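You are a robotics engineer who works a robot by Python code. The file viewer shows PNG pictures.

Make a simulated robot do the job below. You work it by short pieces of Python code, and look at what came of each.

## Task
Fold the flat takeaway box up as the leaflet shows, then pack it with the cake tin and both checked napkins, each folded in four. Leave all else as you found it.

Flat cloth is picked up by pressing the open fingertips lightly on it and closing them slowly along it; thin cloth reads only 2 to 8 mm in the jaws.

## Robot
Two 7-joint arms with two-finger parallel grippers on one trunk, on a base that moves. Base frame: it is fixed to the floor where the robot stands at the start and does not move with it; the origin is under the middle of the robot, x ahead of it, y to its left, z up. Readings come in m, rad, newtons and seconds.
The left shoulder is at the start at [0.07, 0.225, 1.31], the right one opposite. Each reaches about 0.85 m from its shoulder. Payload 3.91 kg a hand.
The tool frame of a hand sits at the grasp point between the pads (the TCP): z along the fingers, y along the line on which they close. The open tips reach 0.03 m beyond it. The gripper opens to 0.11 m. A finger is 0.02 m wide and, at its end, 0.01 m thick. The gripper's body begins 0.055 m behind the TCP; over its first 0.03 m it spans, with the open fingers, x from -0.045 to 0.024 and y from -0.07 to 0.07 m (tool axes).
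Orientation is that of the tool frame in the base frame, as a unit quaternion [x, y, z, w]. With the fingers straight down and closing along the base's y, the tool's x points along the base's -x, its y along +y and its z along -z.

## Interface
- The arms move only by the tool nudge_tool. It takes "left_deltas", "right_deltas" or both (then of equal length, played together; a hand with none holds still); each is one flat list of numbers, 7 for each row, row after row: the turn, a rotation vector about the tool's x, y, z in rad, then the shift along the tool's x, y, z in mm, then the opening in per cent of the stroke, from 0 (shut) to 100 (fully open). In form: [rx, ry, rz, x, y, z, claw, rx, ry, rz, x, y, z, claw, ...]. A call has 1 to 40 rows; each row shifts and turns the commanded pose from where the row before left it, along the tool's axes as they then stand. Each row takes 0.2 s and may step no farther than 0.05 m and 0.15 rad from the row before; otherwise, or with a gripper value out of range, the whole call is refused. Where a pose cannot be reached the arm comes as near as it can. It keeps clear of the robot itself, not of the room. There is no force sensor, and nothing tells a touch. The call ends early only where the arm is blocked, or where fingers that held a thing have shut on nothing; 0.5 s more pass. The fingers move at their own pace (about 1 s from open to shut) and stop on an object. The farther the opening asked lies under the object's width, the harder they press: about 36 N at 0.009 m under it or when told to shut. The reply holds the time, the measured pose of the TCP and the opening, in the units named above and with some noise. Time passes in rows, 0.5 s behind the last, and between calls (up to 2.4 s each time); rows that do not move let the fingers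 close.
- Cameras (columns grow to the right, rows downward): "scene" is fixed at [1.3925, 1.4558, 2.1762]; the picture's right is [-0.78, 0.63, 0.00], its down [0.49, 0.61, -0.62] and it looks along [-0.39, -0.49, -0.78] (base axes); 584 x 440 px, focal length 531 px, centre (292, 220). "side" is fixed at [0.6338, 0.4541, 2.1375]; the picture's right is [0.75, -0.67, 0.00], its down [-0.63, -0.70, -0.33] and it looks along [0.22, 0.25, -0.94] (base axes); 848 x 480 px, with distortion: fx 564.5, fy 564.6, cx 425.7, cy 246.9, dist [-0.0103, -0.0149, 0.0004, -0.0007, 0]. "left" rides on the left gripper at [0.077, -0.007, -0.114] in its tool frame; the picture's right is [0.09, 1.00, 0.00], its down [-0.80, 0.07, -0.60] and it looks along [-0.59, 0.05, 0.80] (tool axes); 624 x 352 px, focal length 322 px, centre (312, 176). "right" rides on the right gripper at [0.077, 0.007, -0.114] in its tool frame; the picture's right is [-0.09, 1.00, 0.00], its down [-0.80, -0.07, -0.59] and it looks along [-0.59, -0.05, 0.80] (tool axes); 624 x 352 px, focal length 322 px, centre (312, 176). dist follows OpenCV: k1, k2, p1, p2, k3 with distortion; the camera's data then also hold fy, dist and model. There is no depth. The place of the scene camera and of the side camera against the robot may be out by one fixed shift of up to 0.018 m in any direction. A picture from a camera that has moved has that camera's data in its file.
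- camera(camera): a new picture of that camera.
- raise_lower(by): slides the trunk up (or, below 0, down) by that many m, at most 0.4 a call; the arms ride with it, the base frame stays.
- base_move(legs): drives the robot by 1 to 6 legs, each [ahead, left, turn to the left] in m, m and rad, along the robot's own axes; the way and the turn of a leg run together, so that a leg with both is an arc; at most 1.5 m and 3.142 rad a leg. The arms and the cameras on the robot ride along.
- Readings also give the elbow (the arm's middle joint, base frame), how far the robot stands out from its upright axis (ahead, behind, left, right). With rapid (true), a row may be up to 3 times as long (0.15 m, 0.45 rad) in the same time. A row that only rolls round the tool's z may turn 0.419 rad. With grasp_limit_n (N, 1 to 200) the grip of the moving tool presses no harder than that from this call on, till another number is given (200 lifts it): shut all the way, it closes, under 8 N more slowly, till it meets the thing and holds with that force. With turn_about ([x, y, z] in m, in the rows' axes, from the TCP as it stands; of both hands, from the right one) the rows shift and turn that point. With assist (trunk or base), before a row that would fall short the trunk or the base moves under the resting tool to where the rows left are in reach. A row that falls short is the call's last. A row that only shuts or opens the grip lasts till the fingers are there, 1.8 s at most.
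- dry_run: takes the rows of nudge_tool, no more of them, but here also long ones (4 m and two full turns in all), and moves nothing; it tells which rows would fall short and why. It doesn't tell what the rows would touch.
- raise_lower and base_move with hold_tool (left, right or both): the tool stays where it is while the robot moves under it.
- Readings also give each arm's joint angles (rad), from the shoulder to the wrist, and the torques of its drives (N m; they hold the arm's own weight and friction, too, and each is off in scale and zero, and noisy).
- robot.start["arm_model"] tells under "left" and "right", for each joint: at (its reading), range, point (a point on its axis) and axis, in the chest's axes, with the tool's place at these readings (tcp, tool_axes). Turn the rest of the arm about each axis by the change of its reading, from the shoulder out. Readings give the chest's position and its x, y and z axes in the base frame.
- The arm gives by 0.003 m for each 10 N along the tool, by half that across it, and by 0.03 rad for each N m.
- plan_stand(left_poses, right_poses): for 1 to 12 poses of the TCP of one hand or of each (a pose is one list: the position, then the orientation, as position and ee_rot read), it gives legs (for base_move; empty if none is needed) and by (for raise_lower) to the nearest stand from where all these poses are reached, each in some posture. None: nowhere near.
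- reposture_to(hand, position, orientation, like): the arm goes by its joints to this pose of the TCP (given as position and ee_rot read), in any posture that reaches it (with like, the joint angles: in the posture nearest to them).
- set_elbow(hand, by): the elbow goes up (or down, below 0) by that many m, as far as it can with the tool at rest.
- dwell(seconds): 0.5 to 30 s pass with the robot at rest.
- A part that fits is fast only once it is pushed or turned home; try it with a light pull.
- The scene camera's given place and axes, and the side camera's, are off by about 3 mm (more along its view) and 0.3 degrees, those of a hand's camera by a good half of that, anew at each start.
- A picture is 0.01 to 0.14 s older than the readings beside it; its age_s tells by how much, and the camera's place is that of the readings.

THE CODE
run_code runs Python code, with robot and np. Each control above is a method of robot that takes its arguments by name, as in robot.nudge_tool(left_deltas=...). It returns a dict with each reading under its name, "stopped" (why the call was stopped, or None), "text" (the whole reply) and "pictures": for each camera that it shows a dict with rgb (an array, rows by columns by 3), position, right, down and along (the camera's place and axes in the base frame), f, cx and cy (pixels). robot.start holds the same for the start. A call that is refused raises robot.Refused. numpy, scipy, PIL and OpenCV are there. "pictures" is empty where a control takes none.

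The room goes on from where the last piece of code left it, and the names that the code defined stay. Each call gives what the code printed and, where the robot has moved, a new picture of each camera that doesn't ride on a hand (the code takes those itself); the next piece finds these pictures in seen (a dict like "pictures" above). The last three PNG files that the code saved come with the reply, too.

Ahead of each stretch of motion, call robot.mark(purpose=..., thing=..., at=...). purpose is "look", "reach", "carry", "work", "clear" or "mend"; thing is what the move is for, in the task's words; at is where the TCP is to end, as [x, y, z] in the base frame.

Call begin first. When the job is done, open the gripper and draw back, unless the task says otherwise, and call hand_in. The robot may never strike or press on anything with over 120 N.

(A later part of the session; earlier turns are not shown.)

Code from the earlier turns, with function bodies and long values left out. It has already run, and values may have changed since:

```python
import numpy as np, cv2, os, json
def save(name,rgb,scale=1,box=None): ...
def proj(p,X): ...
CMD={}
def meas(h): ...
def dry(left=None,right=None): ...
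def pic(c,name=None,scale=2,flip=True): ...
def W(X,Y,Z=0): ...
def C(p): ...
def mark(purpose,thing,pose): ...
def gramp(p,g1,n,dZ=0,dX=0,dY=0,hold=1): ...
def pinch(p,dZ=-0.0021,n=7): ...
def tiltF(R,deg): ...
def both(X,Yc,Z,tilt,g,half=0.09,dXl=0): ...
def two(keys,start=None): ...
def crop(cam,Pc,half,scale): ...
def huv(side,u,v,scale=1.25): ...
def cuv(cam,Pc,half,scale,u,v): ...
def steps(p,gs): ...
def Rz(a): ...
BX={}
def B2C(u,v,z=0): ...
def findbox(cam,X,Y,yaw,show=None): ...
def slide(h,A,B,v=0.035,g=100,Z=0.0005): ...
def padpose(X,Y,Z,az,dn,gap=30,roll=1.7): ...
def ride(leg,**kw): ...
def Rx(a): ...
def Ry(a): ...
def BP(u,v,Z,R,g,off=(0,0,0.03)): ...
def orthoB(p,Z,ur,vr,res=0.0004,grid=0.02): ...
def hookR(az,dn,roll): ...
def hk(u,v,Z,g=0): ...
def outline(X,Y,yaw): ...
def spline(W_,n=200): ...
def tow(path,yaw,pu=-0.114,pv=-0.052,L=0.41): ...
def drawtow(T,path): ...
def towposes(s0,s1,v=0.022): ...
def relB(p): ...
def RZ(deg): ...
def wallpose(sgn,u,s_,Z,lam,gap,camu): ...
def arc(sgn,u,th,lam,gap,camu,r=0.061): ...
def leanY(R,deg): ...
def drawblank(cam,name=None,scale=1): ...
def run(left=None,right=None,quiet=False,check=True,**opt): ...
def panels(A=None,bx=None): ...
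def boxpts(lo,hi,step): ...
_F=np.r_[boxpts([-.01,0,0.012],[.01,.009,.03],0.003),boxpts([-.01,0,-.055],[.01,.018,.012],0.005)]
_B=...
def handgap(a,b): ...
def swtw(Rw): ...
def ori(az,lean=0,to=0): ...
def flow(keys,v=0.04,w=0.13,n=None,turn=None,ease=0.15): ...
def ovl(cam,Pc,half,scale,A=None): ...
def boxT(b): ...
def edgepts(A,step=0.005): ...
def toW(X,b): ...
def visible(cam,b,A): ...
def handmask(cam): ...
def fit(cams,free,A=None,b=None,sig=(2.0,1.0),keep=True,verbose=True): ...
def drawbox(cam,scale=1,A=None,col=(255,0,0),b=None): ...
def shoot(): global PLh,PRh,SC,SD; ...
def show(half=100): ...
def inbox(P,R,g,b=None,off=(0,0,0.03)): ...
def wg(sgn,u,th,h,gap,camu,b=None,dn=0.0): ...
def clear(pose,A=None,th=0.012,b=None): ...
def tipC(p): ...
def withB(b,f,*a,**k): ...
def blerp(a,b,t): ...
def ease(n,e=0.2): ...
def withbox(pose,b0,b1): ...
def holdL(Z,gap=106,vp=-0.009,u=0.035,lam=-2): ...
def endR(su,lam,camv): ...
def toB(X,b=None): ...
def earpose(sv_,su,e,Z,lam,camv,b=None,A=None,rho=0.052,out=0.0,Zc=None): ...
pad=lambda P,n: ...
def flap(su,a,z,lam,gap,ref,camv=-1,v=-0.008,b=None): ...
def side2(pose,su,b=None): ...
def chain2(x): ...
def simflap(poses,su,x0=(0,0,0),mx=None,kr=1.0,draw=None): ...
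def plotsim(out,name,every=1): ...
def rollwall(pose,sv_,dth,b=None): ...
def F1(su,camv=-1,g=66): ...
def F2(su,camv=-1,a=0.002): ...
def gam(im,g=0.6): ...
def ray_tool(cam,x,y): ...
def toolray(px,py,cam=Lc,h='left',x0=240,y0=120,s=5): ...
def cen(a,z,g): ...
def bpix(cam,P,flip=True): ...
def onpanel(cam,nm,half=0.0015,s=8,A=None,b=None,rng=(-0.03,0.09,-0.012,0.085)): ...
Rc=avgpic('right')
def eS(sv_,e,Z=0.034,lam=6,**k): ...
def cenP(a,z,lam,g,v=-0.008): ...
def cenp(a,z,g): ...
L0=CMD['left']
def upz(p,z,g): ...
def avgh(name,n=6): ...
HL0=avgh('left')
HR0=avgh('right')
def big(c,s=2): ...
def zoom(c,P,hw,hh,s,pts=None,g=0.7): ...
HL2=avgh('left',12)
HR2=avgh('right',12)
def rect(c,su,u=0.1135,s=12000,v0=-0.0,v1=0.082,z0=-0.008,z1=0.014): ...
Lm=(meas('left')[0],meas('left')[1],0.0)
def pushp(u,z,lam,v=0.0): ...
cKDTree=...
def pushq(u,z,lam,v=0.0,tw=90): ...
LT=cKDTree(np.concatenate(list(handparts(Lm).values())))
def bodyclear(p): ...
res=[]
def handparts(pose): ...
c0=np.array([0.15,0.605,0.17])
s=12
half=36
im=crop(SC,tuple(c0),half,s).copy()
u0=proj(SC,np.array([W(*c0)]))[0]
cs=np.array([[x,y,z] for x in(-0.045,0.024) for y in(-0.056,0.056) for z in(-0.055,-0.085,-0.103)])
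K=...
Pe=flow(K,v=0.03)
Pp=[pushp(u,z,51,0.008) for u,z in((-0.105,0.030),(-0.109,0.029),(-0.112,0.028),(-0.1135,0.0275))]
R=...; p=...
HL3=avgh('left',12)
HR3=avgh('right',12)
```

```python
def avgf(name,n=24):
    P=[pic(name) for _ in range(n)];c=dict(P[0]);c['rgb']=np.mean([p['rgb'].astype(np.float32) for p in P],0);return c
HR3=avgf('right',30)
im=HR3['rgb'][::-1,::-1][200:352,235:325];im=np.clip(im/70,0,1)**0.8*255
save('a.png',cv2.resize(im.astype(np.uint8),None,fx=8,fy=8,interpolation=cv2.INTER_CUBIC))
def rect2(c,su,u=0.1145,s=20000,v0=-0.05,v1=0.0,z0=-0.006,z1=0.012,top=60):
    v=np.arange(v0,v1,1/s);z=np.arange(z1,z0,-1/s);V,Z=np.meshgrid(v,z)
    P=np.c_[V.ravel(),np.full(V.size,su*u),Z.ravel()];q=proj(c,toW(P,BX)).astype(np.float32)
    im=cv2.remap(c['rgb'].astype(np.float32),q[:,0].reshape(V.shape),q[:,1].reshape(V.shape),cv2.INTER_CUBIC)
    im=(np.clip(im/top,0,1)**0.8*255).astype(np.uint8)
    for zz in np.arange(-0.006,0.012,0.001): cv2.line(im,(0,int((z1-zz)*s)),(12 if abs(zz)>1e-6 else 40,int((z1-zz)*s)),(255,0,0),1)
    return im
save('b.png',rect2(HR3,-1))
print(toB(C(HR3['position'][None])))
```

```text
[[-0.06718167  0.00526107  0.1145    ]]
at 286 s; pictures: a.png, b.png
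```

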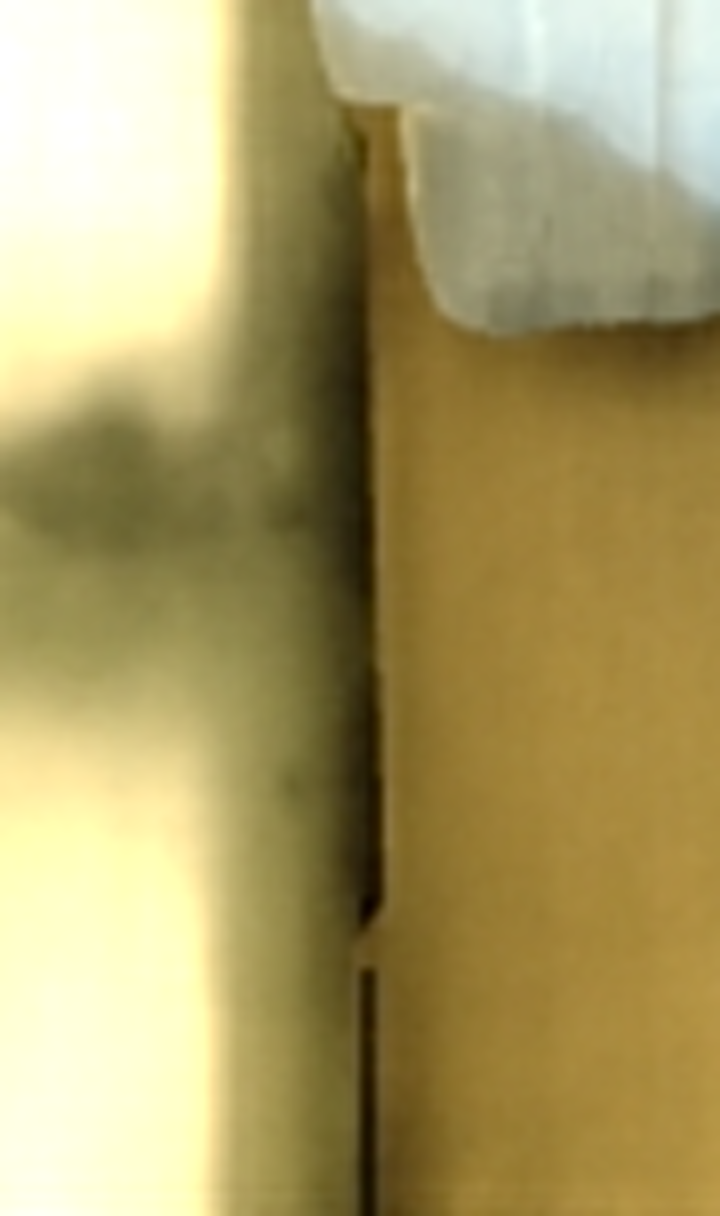

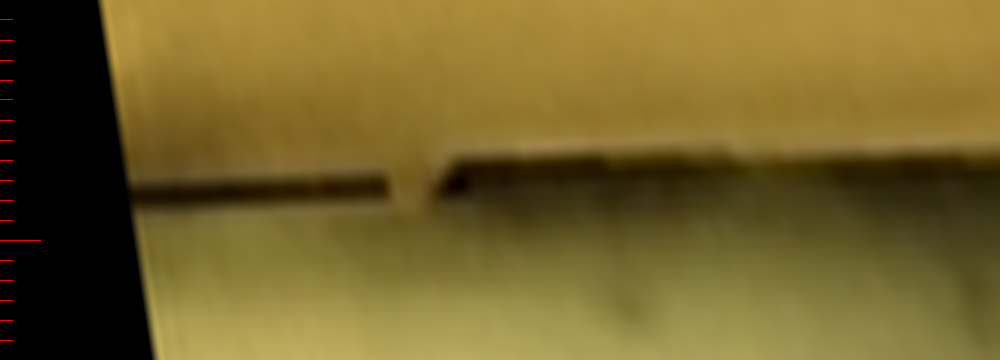

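```python
found=[]
def scan(n,v,d=0):
    if isinstance(v,dict):
        if 'rgb' in v and 'position' in v: found.append((n,v))
        elif d<2:
            for k,x in list(v.items()): scan(n+'.'+str(k),x,d+1)
    elif isinstance(v,(list,tuple)) and d<2 and len(v)<50:
        for i,x in enumerate(v): scan(n+'[%d]'%i,x,d+1)
for n,v in list(globals().items()):
    if n not in('found',): scan(n,v)
seenp=set();F=[]
for n,v in found:
    if v['f']<400:
        key=tuple(np.round(v['position'],3))
        if key not in seenp: seenp.add(key);F.append((n,v));print(n,np.round(C(np.array(v['position'])),3))
ims=[cv2.putText(cv2.resize(v['rgb'].astype(np.uint8),(312,176)).copy(),n,(4,14),0,0.5,(255,0,0),2) for n,v in F]
while len(ims)%4: ims.append(np.zeros_like(ims[0]))
save('a.png',np.concatenate([np.concatenate(ims[i:i+4],1) for i in range(0,len(ims),4)],0))
import os;print(os.listdir('.'))
```

```text
l.pictures.left [-0.106  0.444  0.287]
R1 [-0.152 -0.391  0.254]
L1 [-0.106  0.443  0.287]
R2 [0.322 0.148 0.143]
R3 [0.29  0.067 0.084]
c [0.013 0.627 0.176]
PLh [0.225 0.612 0.222]
PRh [0.225 0.357 0.22 ]
L2 [-0.1    0.458  0.115]
La [0.098 0.636 0.154]
Lc [0.099 0.634 0.155]
Rc [0.027 0.234 0.158]
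HL0 [0.226 0.612 0.232]
HR0 [0.227 0.357 0.232]
HR1 [0.226 0.357 0.22 ]
HL3 [0.226 0.612 0.222]
HR3 [0.209 0.479 0.115]
['now.json', '.link', 'r.png', '.new', 'a.png', '.mark', 'c.png', '.shown', 'l.png', 'printed.txt', 'pics', 'b.png']
at 286 s; pictures: a.png
```

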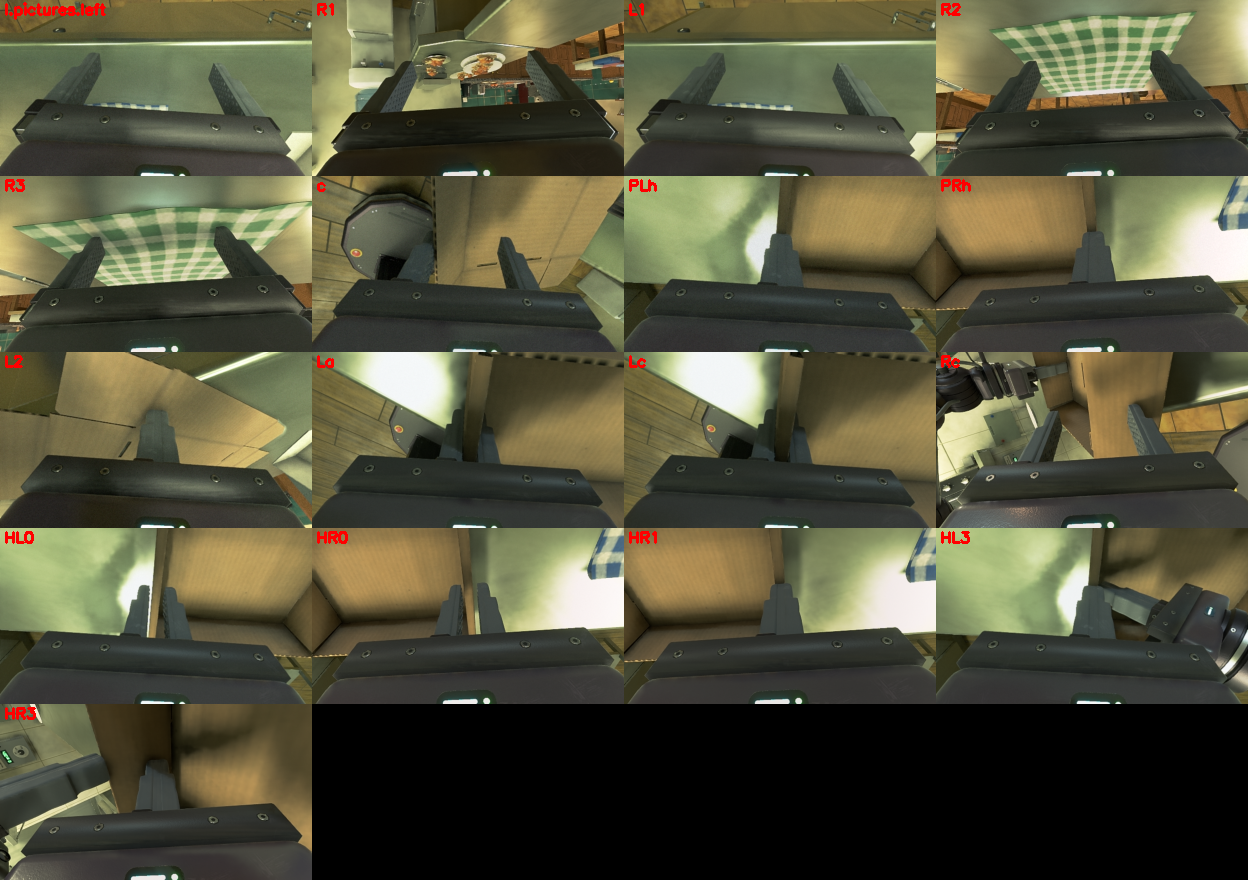

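```python
Cc=[v for n,v in F if n=='c'][0]
a=cv2.resize(Rc['rgb'][20:130,260:340].astype(np.uint8),None,fx=8,fy=8,interpolation=cv2.INTER_CUBIC)
save('a.png',a)
b=cv2.resize(Cc['rgb'][140:200,310:440].astype(np.uint8),None,fx=8,fy=8,interpolation=cv2.INTER_CUBIC)
save('b.png',b)
save('c.png',cv2.resize(Rc['rgb'].astype(np.uint8),None,fx=2,fy=2,interpolation=cv2.INTER_CUBIC))
```

```text
at 286 s; pictures: a.png, b.png, c.png
```

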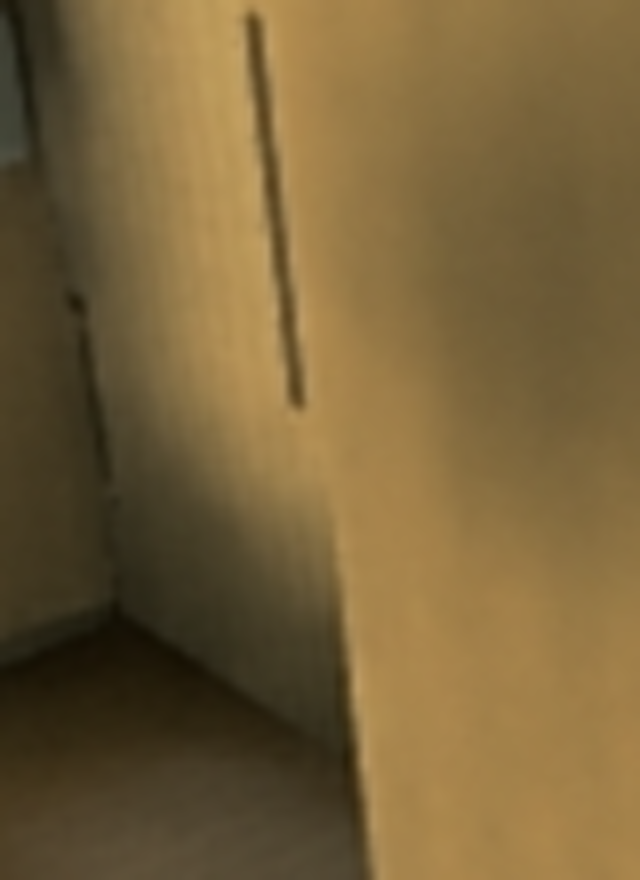

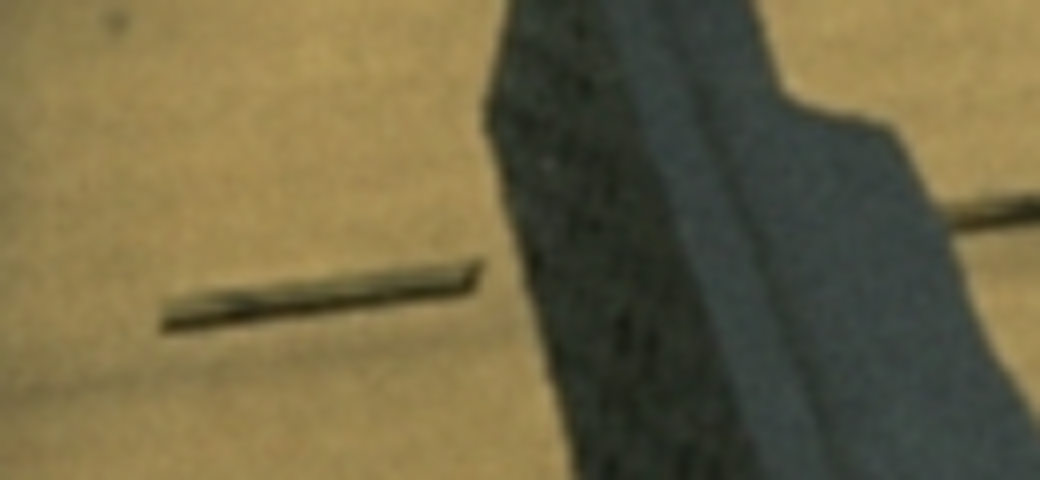

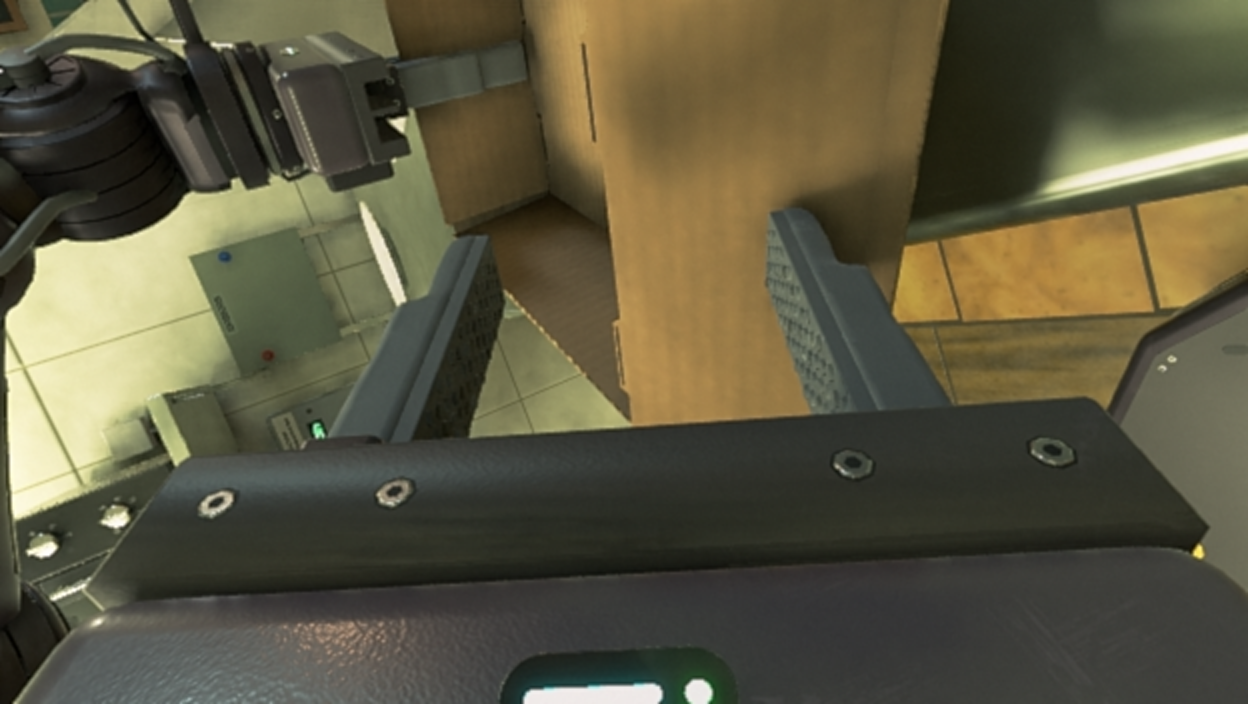

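```python
a=cv2.resize(Rc['rgb'][150:205,295:325].astype(np.uint8),None,fx=16,fy=16,interpolation=cv2.INTER_CUBIC)
b=cv2.resize(Rc['rgb'][150:205,295:325].astype(np.uint8),None,fx=16,fy=16,interpolation=cv2.INTER_NEAREST)
save('a.png',np.concatenate([a,b],1))
# edge profile: column of the panel's edge per row
G_=Rc['rgb'].astype(float)[...,0]
for y in range(140,210,3):
    row=G_[y,298:322];print(y,' '.join('%3d'%x for x in row))
```

```text
140  89  88  88  88  89  89  88  88  86 113 174 180 176 174 170 169 172 173 173 173 172 171 169 167
143  96  96  94  93  92  90  90  89  88 106 160 181 181 177 174 172 173 175 176 176 175 174 171 168
146  94  95  96  97  95  93  91  90  88  96 137 180 185 182 180 178 179 180 180 179 178 178 177 173
149  97  94  93  93  94  94  94  95  96  94 117 180 186 181 180 180 181 182 183 186 184 180 176 174
152 101 100 100  98  95  96  96  95  96  95 108 154 184 187 183 182 180 180 180 180 180 180 179 177
155  98  98  98  99  99 101 101 100  98  96  98 132 183 188 186 186 184 182 183 184 184 180 179 178
158 100 101 100  99  98  98  98 100  99  97  93 118 184 190 187 186 184 182 183 184 184 183 182 180
161  99 100 100 100 101 101  99 105 140 177 186 185 185 185 186 186 184 182 181 182 184 184 182 180
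164  99  99 100 100 100 101 100  99 113 147 123 165 184 184 182 182 182 183 182 183 186 187 186 185
167 100 101 102 100 101 100 100  98 116 154 112 135 182 186 181 181 180 180 179 182 185 186 186 186
170 100 100  98  98  97  97  98  98 105 129 119 117 178 186 182 181 180 180 180 181 184 186 185 182
173  97  97  97  98  99  99  99  98  97 118 154 123 162 183 183 182 182 182 182 183 184 184 184 182
176  99 100  99  96  96  96  96  97  98 112 141 107 135 180 184 182 182 183 183 183 184 184 186 184
179  96  98  98  98  98  97  97  96  95  99 117 121 121 178 184 180 180 180 180 182 183 183 183 182
182  99  99  97  95  96  96  96  97  98  98 117 157 125 164 186 184 180 180 181 183 184 185 185 183
185  97  97  99  98  98  98  98  97  96  95 111 146 121 138 185 189 184 180 179 178 179 181 184 184
188  99  99 100  99  98  97  96  96  97  96  98 119 139 126 181 189 184 180 180 179 180 180 180 182
191  98  99 100  99  99  99  98  98  98  98  96 116 158 125 156 185 184 179 176 176 177 180 181 182
194 137  95  93  98  99  99 100  99  98  98  97  98 113 146 178 187 184 181 177 176 175 177 180 184
197 168 175 172 146  98  90  98  98  99  97  96  94  93  91  90 103 147 172 174 174 175 175 177 178
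200 171 172 173 175 179 170 131 103  97  94  93  91  90  90  92  92 116 157 168 171 172 172 174 177
203 172 174 174 175 176 177 182 187 178 130  84  87  90  90  91  88 104 154 169 166 167 166 168 172
206 168 168 170 173 178 182 182 183 185 187 186 168 140  96  86  93 104 143 169 170 168 168 170 172
209 169 168 170 170 174 179 181 180 180 180 180 179 180 178 158 111  97 121 166 171 169 170 170 172
at 286 s; pictures: a.png
```

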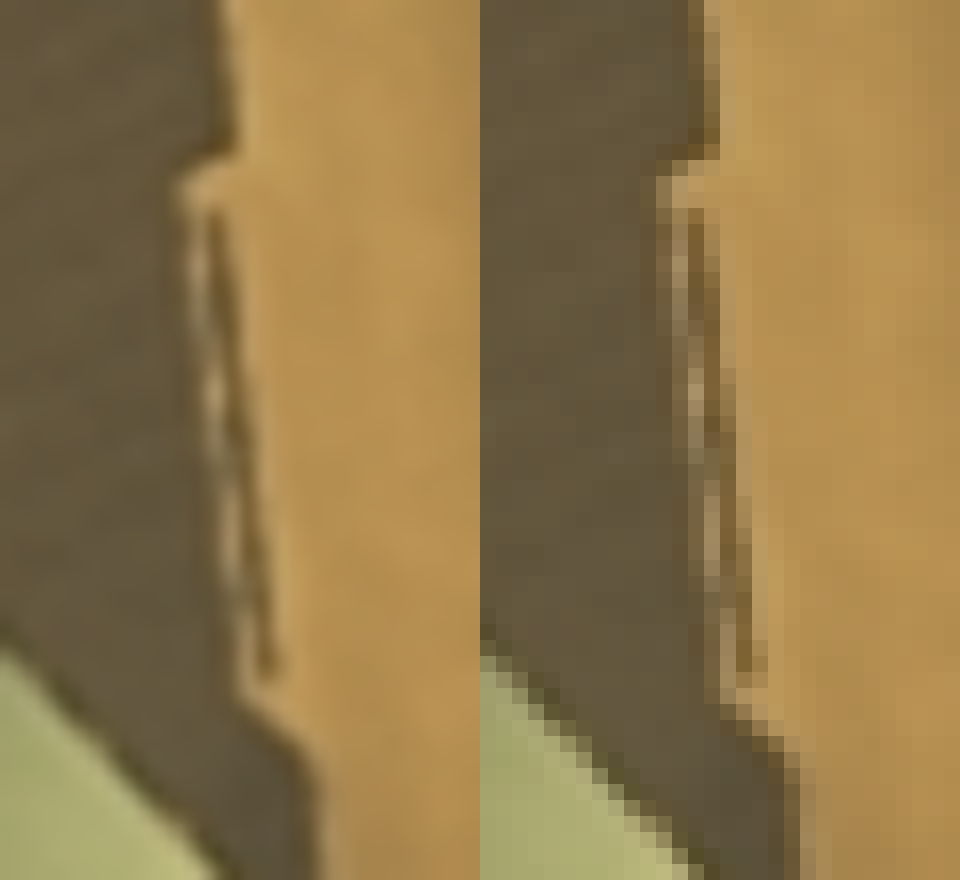

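```python
PL=[upz(L0,z,0) for z in (0.069,0.0735,0.075,0.075,0.075,0.073,0.069,0.066,0.066)]
PR=[pushp(u,z,51,0.008) for u,z in((-0.1135,0.0275),(-0.1135,0.0275),(-0.1145,0.027),(-0.116,0.0265),(-0.1165,0.026),(-0.1165,0.025),(-0.1165,0.0245),(-0.1165,0.024),(-0.1165,0.024))]
mark('work','takeaway box: seat the tabs of the first end',PL[-1])
r=run(PL,PR)
for h in('left','right'):
    p,R=meas(h);print(h,C(p+R[:,2]*0.03).round(4))
HR4=avgf('right',30)
save('b.png',np.concatenate([rect2(HR3,-1),rect2(HR4,-1)],0))
im=HR4['rgb'][::-1,::-1][200:352,235:325];im=np.clip(im/70,0,1)**0.8*255
save('a.png',cv2.resize(im.astype(np.uint8),None,fx=8,fy=8,interpolation=cv2.INTER_CUBIC))
```

```text
left [0.5945 0.6171 0.9876] err [ 0.3  1.2 11.6] ang 0.007 gap 0.0 q [1.648, 0.19, -2.011, 0.986, -1.244, 0.288, -0.752] tq [6.09, -2.74, 2.26, 0.25, 0.79, 0.32, 0.07]
right [0.5814 0.5823 0.9267] err [ 0.3 -4.9  3.8] ang 0.006 gap 0.0 q [1.25, 0.218, -1.77, 0.923, -0.52, 0.552, -0.695] tq [18.42, -5.27, 7.66, 0.87, 0.92, 0.01, -0.19]
t 288.2 base [0.0018, 0.4525, 0.095] chest z 1.3164 out [0.71, 0.26, 0.34, 0.35]
left [0.1503 0.6057 0.0776]
right [0.134  0.5956 0.0279]
at 288 s; pictures: scene, side, b.png, a.png
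```

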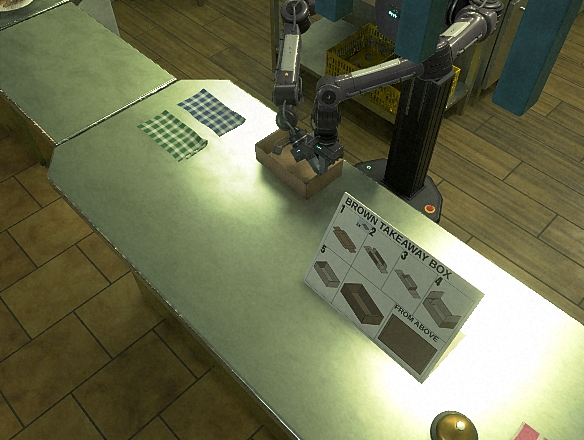

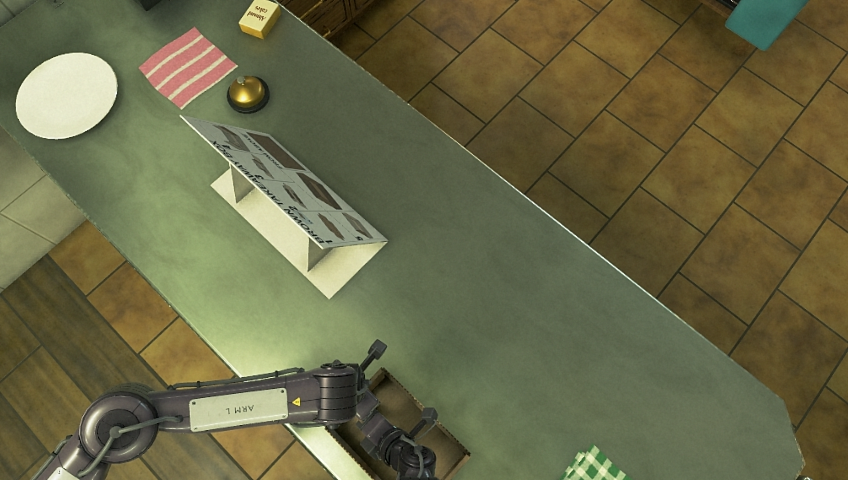

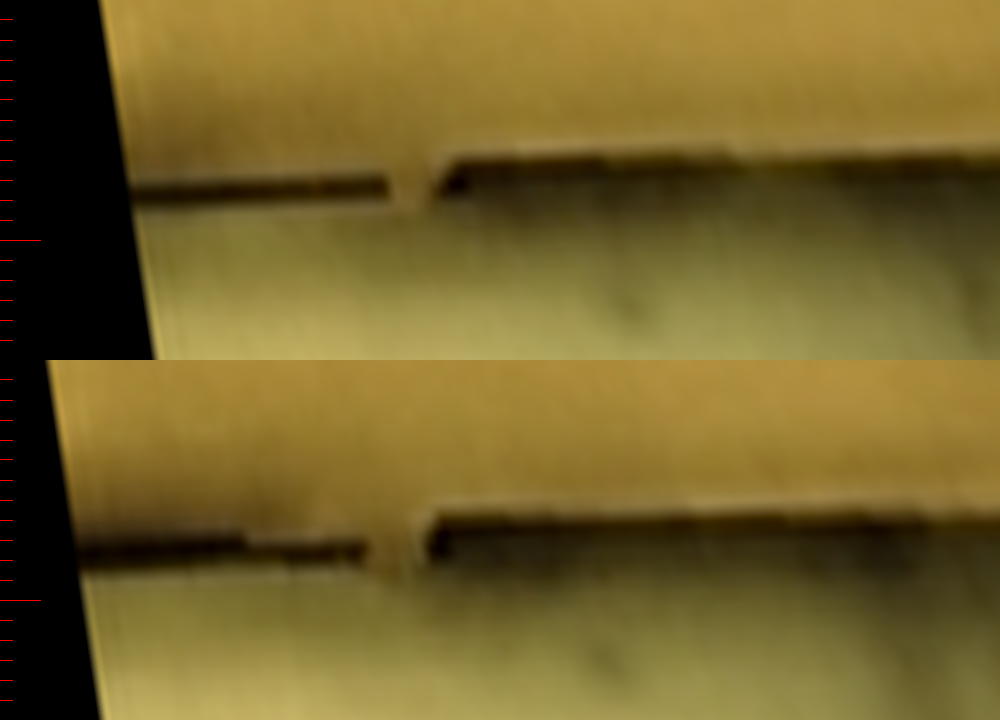

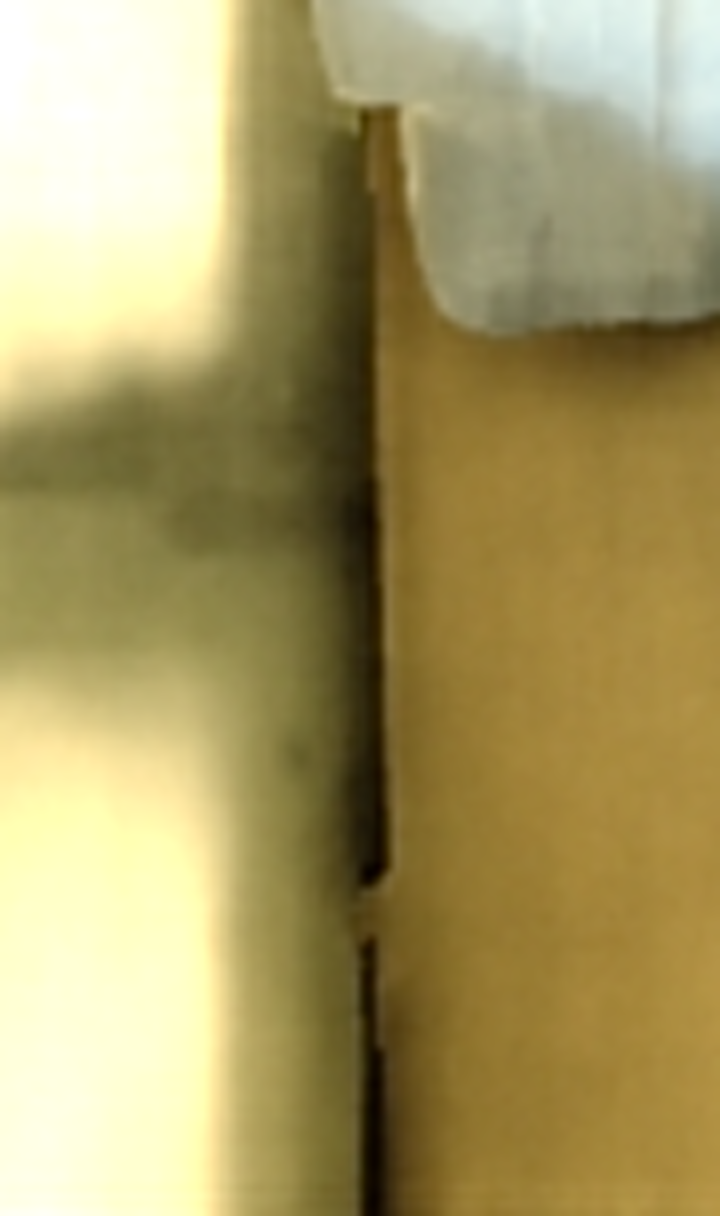

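```python
Lm=(meas('left')[0],meas('left')[1],0.0)
for lam in (44,47,50):
  for v in (0.008,0.018,0.026):
    for z in (0.013,0.017):
        p=pushp(-0.1115,z,lam,v);print(lam,v,z,float(handgap(Lm,p)),round(bodyclear(p),4),clear(p,th=0.004))
```

```text
44 0.008 0.013 0.011 0.0102 f+:base 4 f+:i- 3 f-:e+- -1 f-:e-- 1 f-:o- 4 f-:i- -1
44 0.008 0.017 0.011 0.0141 f+:i- 3 f-:e+- -1 f-:e-- 1 f-:o- 4 f-:i- -1
44 0.018 0.013 0.011 0.01 f+:base 4 f+:i- 3 f-:e+- -1 f-:o- 4 f-:i- -1
44 0.018 0.017 0.011 0.014 f+:i- 3 f-:e+- -1 f-:o- 4 f-:i- -1
44 0.026 0.013 0.011 0.0067 f+:base 4 f+:i- 3 f-:e+- -1 f-:o- 4 f-:i- -1
44 0.026 0.017 0.011 0.0068 f+:i- 3 f-:e+- -1 f-:o- 4 f-:i- -1
47 0.008 0.013 0.016 0.0048 f+:base 3 f+:i- 3 f-:e+- -1 f-:e-- 1 f-:o- 4 f-:i- -1
47 0.008 0.017 0.016 0.0086 f+:i- 3 f-:e+- -1 f-:e-- 1 f-:o- 4 f-:i- -1
47 0.018 0.013 0.016 0.0045 f+:base 3 f+:i- 3 f-:e+- -1 f-:o- 4 f-:i- -1
47 0.018 0.017 0.016 0.0084 f+:i- 3 f-:e+- -1 f-:o- 4 f-:i- -1
47 0.026 0.013 0.016 0.0065 f+:base 3 f+:i- 3 f-:e+- -1 f-:o- 4 f-:i- -1
47 0.026 0.017 0.016 0.0066 f+:i- 3 f-:e+- -1 f-:o- 4 f-:i- -1
50 0.008 0.013 0.021 0.001 f+:base 3 f+:i- 3 f-:e+- -0 f-:e-- 1 f-:i- -1 body:w- 1
50 0.008 0.017 0.021 0.0032 f+:i- 3 f-:e+- -0 f-:e-- 1 f-:i- -1 body:w- 3
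50 0.018 0.013 0.021 -0.0 f+:base 3 f+:i- 3 f-:e+- -0 f-:i- -1 body:w- -0
50 0.018 0.017 0.021 0.0028 f+:i- 3 f-:e+- -0 f-:i- -1 body:w- 3
50 0.026 0.013 0.021 0.005 f+:base 3 f+:i- 3 f-:e+- -0 f-:i- -1
50 0.026 0.017 0.021 0.0062 f+:i- 3 f-:e+- -0 f-:i- -1
at 288 s; pictures: none, as the robot has not moved
```

```python
seq=[(-0.109,0.027,50),(-0.104,0.021,48),(-0.105,0.0145,46),(-0.109,0.013,46),(-0.113,0.013,46),(-0.116,0.014,46),(-0.119,0.015,46),(-0.121,0.0155,46),(-0.121,0.015,46),(-0.121,0.014,46),(-0.121,0.013,46)]
PR=[pushp(u,z,l,0.008) for u,z,l in seq]
PL=[upz(L0,z,0) for z in (0.067,0.068,0.069,0.069,0.069,0.069,0.069,0.069,0.068,0.067,0.066)]
mark('work','takeaway box: seat the tabs of the first end',PR[-1])
r=run(PL,PR)
for h in('left','right'):
    p,R=meas(h);print(h,C(p+R[:,2]*0.03).round(4))
HR5=avgf('right',30)
save('b.png',np.concatenate([rect2(HR4,-1),rect2(HR5,-1)],0))
im=HR5['rgb'][::-1,::-1][200:352,235:345];im=np.clip(im/70,0,1)**0.8*255
save('a.png',cv2.resize(im.astype(np.uint8),None,fx=8,fy=8,interpolation=cv2.INTER_CUBIC))
```

```text
left [0.5949 0.6178 0.9876] err [ 0.7  1.9 11.6] ang 0.008 gap 0.0 q [1.648, 0.187, -2.012, 0.979, -1.25, 0.29, -0.756] tq [6.12, -3.82, 2.94, 0.57, 1.8, 0.77, 0.1]
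right [0.5807 0.5849 0.9144] err [ 0.2 -8.5  0.6] ang 0.013 gap 0.0 q [1.274, 0.166, -1.808, 0.894, -0.572, 0.496, -0.675] tq [20.5, -8.96, 9.9, 2.56, 2.47, 0.72, -0.25]
t 290.7 base [0.0017, 0.4525, 0.095] chest z 1.3162 out [0.71, 0.26, 0.34, 0.33]
left [0.1508 0.6065 0.0776]
right [0.1336 0.5963 0.0133]
at 291 s; pictures: scene, side, b.png, a.png
```

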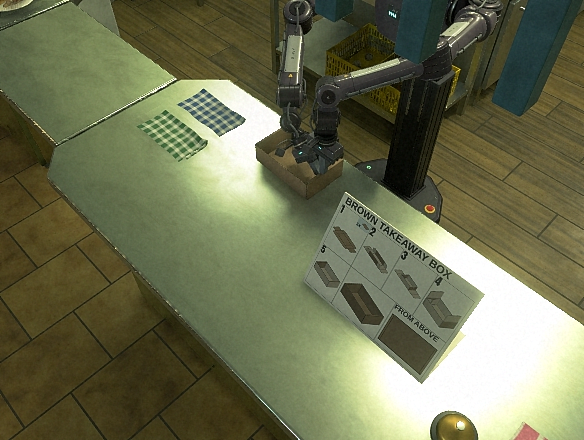

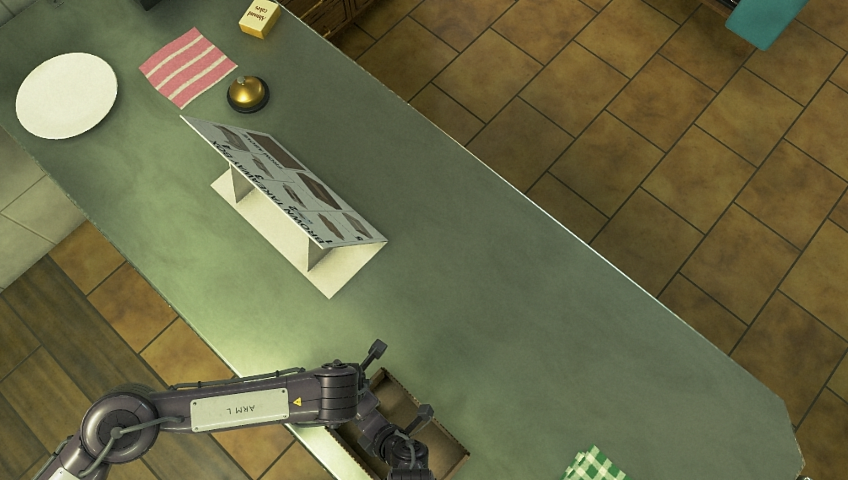

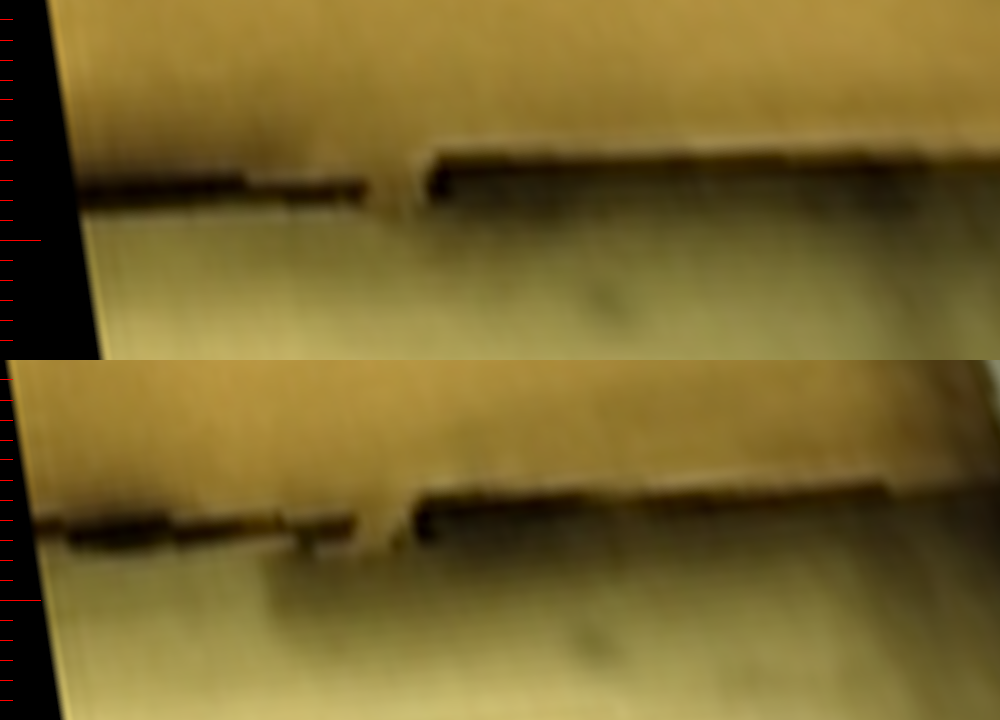

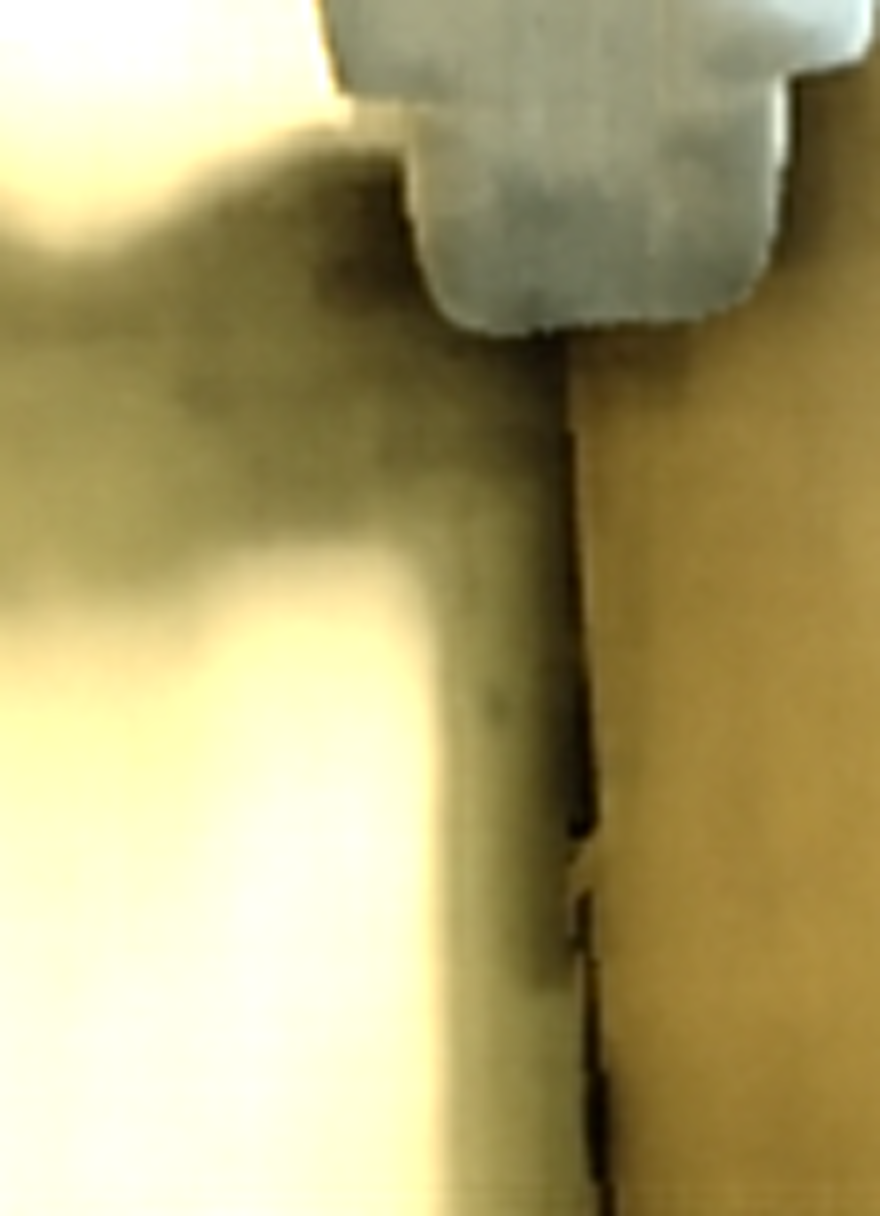

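```python
def rect3(c,su,v0=0.055,v1=0.095,z0=-0.003,z1=0.085,s=10000,u=0.1145):
    v=np.arange(v0,v1,1/s);z=np.arange(z1,z0,-1/s);V,Z=np.meshgrid(v,z)
    P=np.c_[V.ravel(),np.full(V.size,su*u),Z.ravel()];q=proj(c,toW(P,BX)).astype(np.float32)
    im=cv2.remap(c['rgb'].astype(np.float32),q[:,0].reshape(V.shape),q[:,1].reshape(V.shape),cv2.INTER_CUBIC)
    return (np.clip(im/150,0,1)**0.7*255).astype(np.uint8)
save('a.png',np.concatenate([rect3(HL0,1),rect3(HL2,1),rect3(HR0,-1),rect3(HR2,-1)],1)[:,::1][:, :1600])
shoot();HL5=avgf('left',12)
save('b.png',big(dict(HL5,rgb=HL5['rgb'].astype(np.uint8))))
save('c.png',big(dict(HR5,rgb=(np.clip(HR5['rgb']/140,0,1)**0.7*255).astype(np.uint8))))
```

```text
at 291 s; pictures: a.png, b.png, c.png
```

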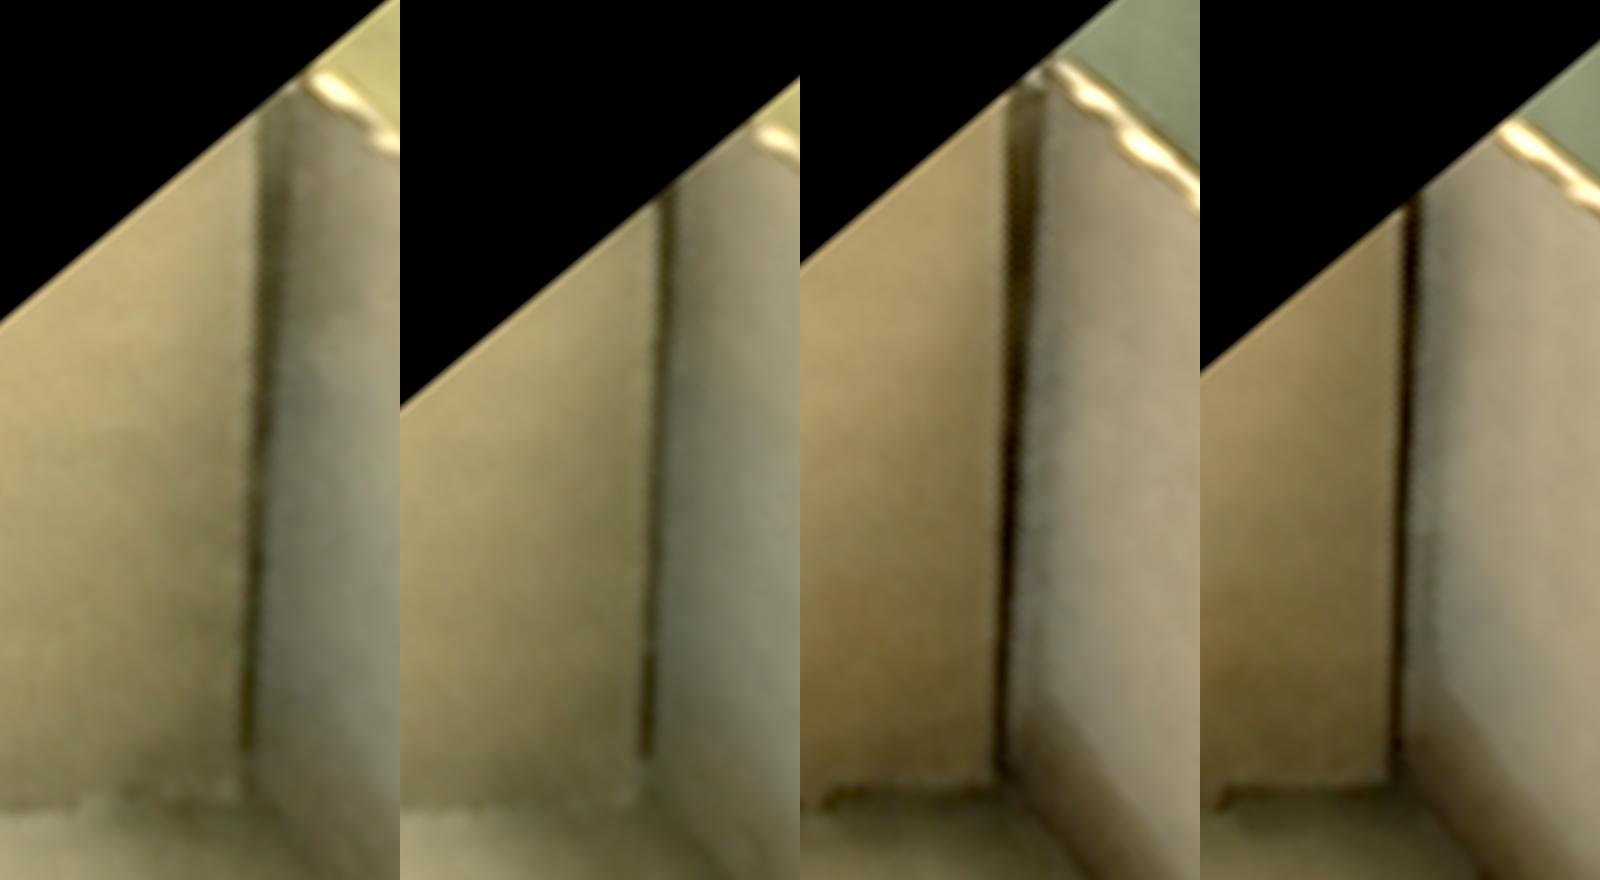

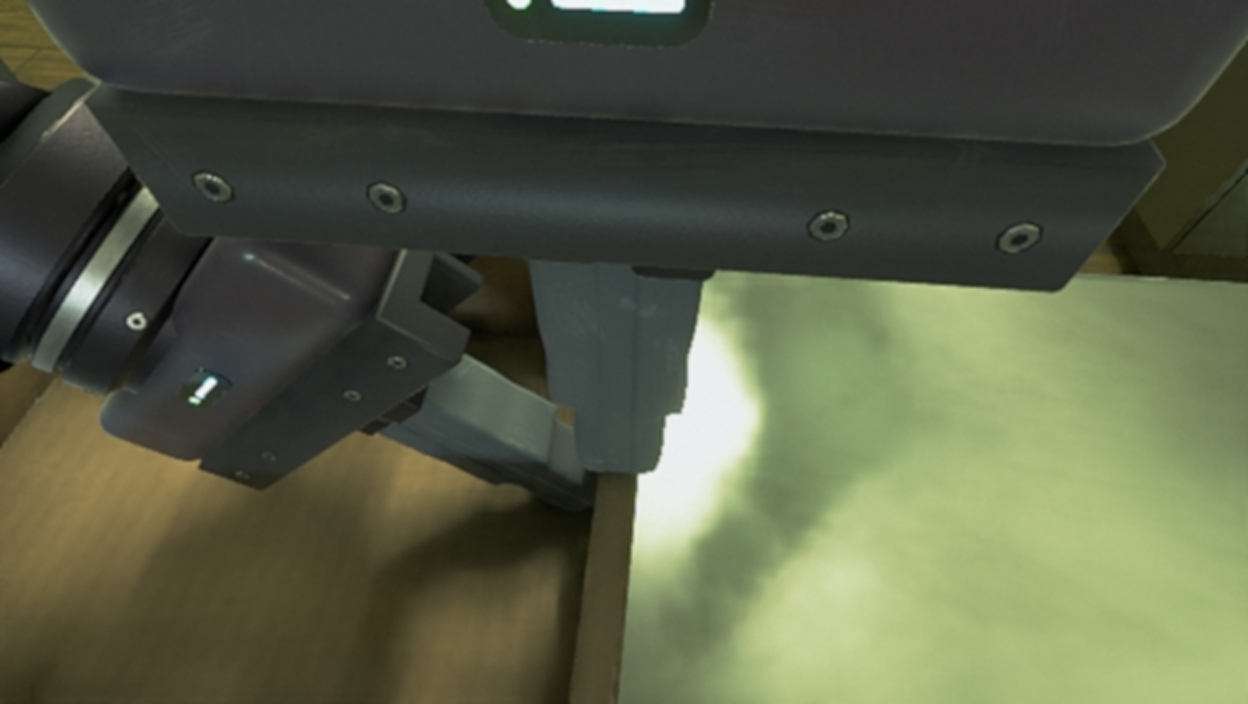

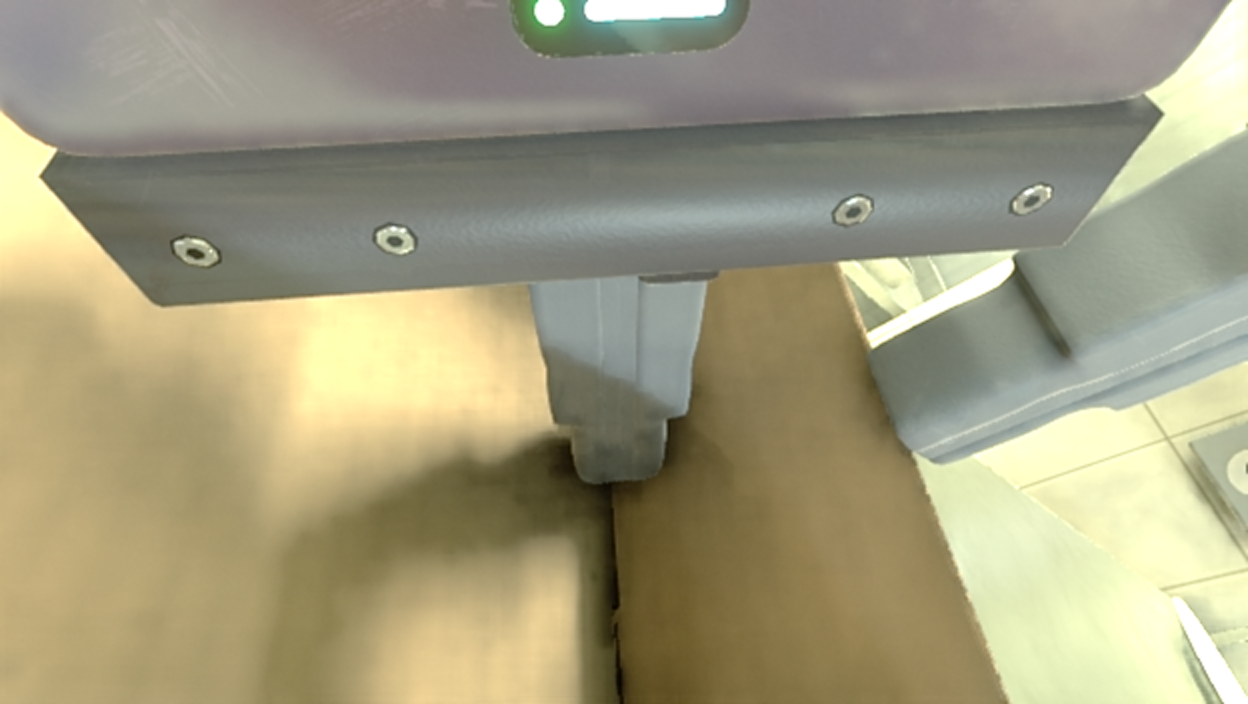

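```python
BX['Y']=0.485
def backp(u,z,lam,v=0.008): return inbox([v,u,z],endR(-1,lam,-1),0)
KL=[upz(L0,0.0775,0),upz(L0,0.084,0),backp(-0.138,0.082,8,-0.002),backp(-0.143,0.060,16,0.004),backp(-0.141,0.032,24),backp(-0.136,0.024,25)]
PLa=[upz(L0,0.069,0),upz(L0,0.073,0)]+flow(KL,v=0.016)
PRa=[pushp(-0.116,0.0135,46,0.008),pushp(-0.110,0.014,46,0.008),pushp(-0.107,0.016,46,0.008),pushp(-0.107,0.0175,46,0.008)]
PRa=PRa+[PRa[-1]]*(len(PLa)-len(PRa)-1)+[pushp(-0.1095,0.0175,46,0.008)]
for a,b in zip(PLa,PRa): print(tipC(a),float(handgap(a,b)),clear(a,th=0.004))
ps=[(0.003,0.0175),(0.006,0.018),(0.009,0.019),(0.010,0.019),(0.010,0.0175),(0.010,0.0155),(0.010,0.0135),(0.010,0.012)]
PLb=[backp(-0.135+d*0.9,0.024,25) for d,z in ps];PRb=[pushp(-0.1105-d,z,46,0.008) for d,z in ps]
print(dry(PLa+PLb,PRa+PRb))
```

```text
[150. 605.  69.] 0.008 f+:e+- 2 f+:e-- -1 f+:o- 2 f+:s- -0 f+:i- -1 f-:e+- 2 f-:e-- -1 f-:o- -1 f-:s- -0 f-:i- 2
[150. 605.  73.] 0.014 f+:e+- 2 f+:e-- -1 f+:o- 2 f+:s- -1 f+:i- -1 f-:e+- 2 f-:e-- -1 f-:o- -1 f-:s- -1 f-:i- 2
[150. 605.  84.] 0.017 
[146. 617.  83.] 0.032 
[142. 625.  79.] 0.043 
[139. 628.  66.] 0.037 
[137. 628.  54.] 0.031 
[135. 627.  41.] 0.027 
[134. 625.  30.] 0.021 
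[134. 621.  24.] 0.013 f+:o- 3
every row is in reach
at 291 s; pictures: scene, side
```

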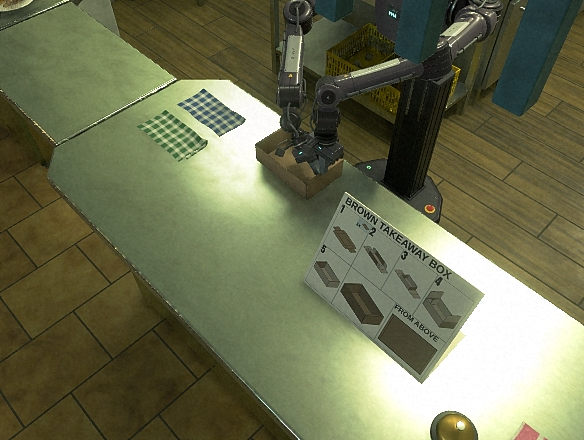

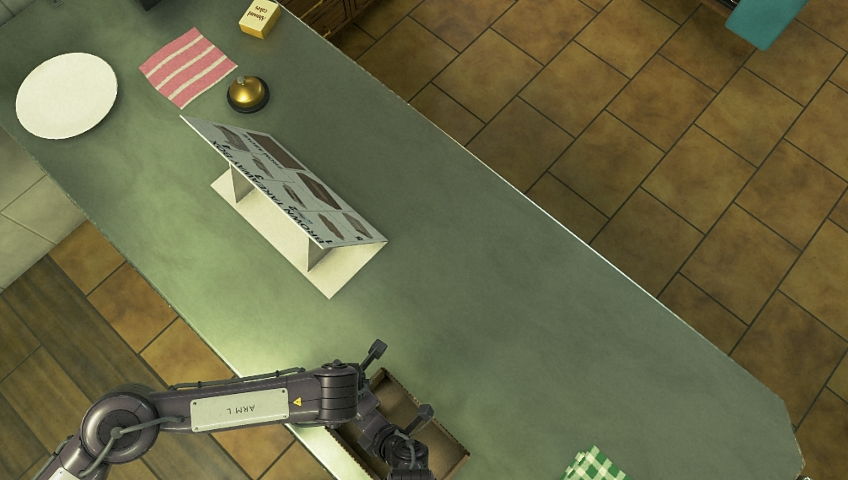

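```python
mark('work','takeaway box: seat the tabs of the first end',PRb[-1])
r=run(PLa+PLb,PRa+PRb)
for h in('left','right'):
    p,R=meas(h);print(h,C(p+R[:,2]*0.03).round(4))
HR6=avgf('right',30)
save('b.png',np.concatenate([rect2(HR5,-1),rect2(HR6,-1)],0))
im=HR6['rgb'][::-1,::-1][200:352,235:345];im=np.clip(im/70,0,1)**0.8*255
save('a.png',cv2.resize(im.astype(np.uint8),None,fx=8,fy=8,interpolation=cv2.INTER_CUBIC))
```

```text
left [0.5767 0.6418 0.9309] err [-0.   8.3 -0.3] ang 0.017 gap 0.0 q [1.471, 0.529, -1.899, 1.152, -0.911, 0.396, -0.845] tq [12.87, -7.29, 8.27, 3.01, 2.45, 2.77, 0.04]
right [0.5826 0.5876 0.9171] err [ 2.1 -6.3  4.3] ang 0.006 gap 0.0 q [1.276, 0.173, -1.799, 0.902, -0.572, 0.497, -0.679] tq [16.91, -8.57, 7.59, 1.94, 1.76, -0.28, -0.18]
t 294.5 base [0.0018, 0.4525, 0.093] chest z 1.3158 out [0.69, 0.26, 0.44, 0.33]
left [0.1349 0.6196 0.0235]
right [0.1357 0.599  0.0162]
at 295 s; pictures: scene, side, b.png, a.png
```

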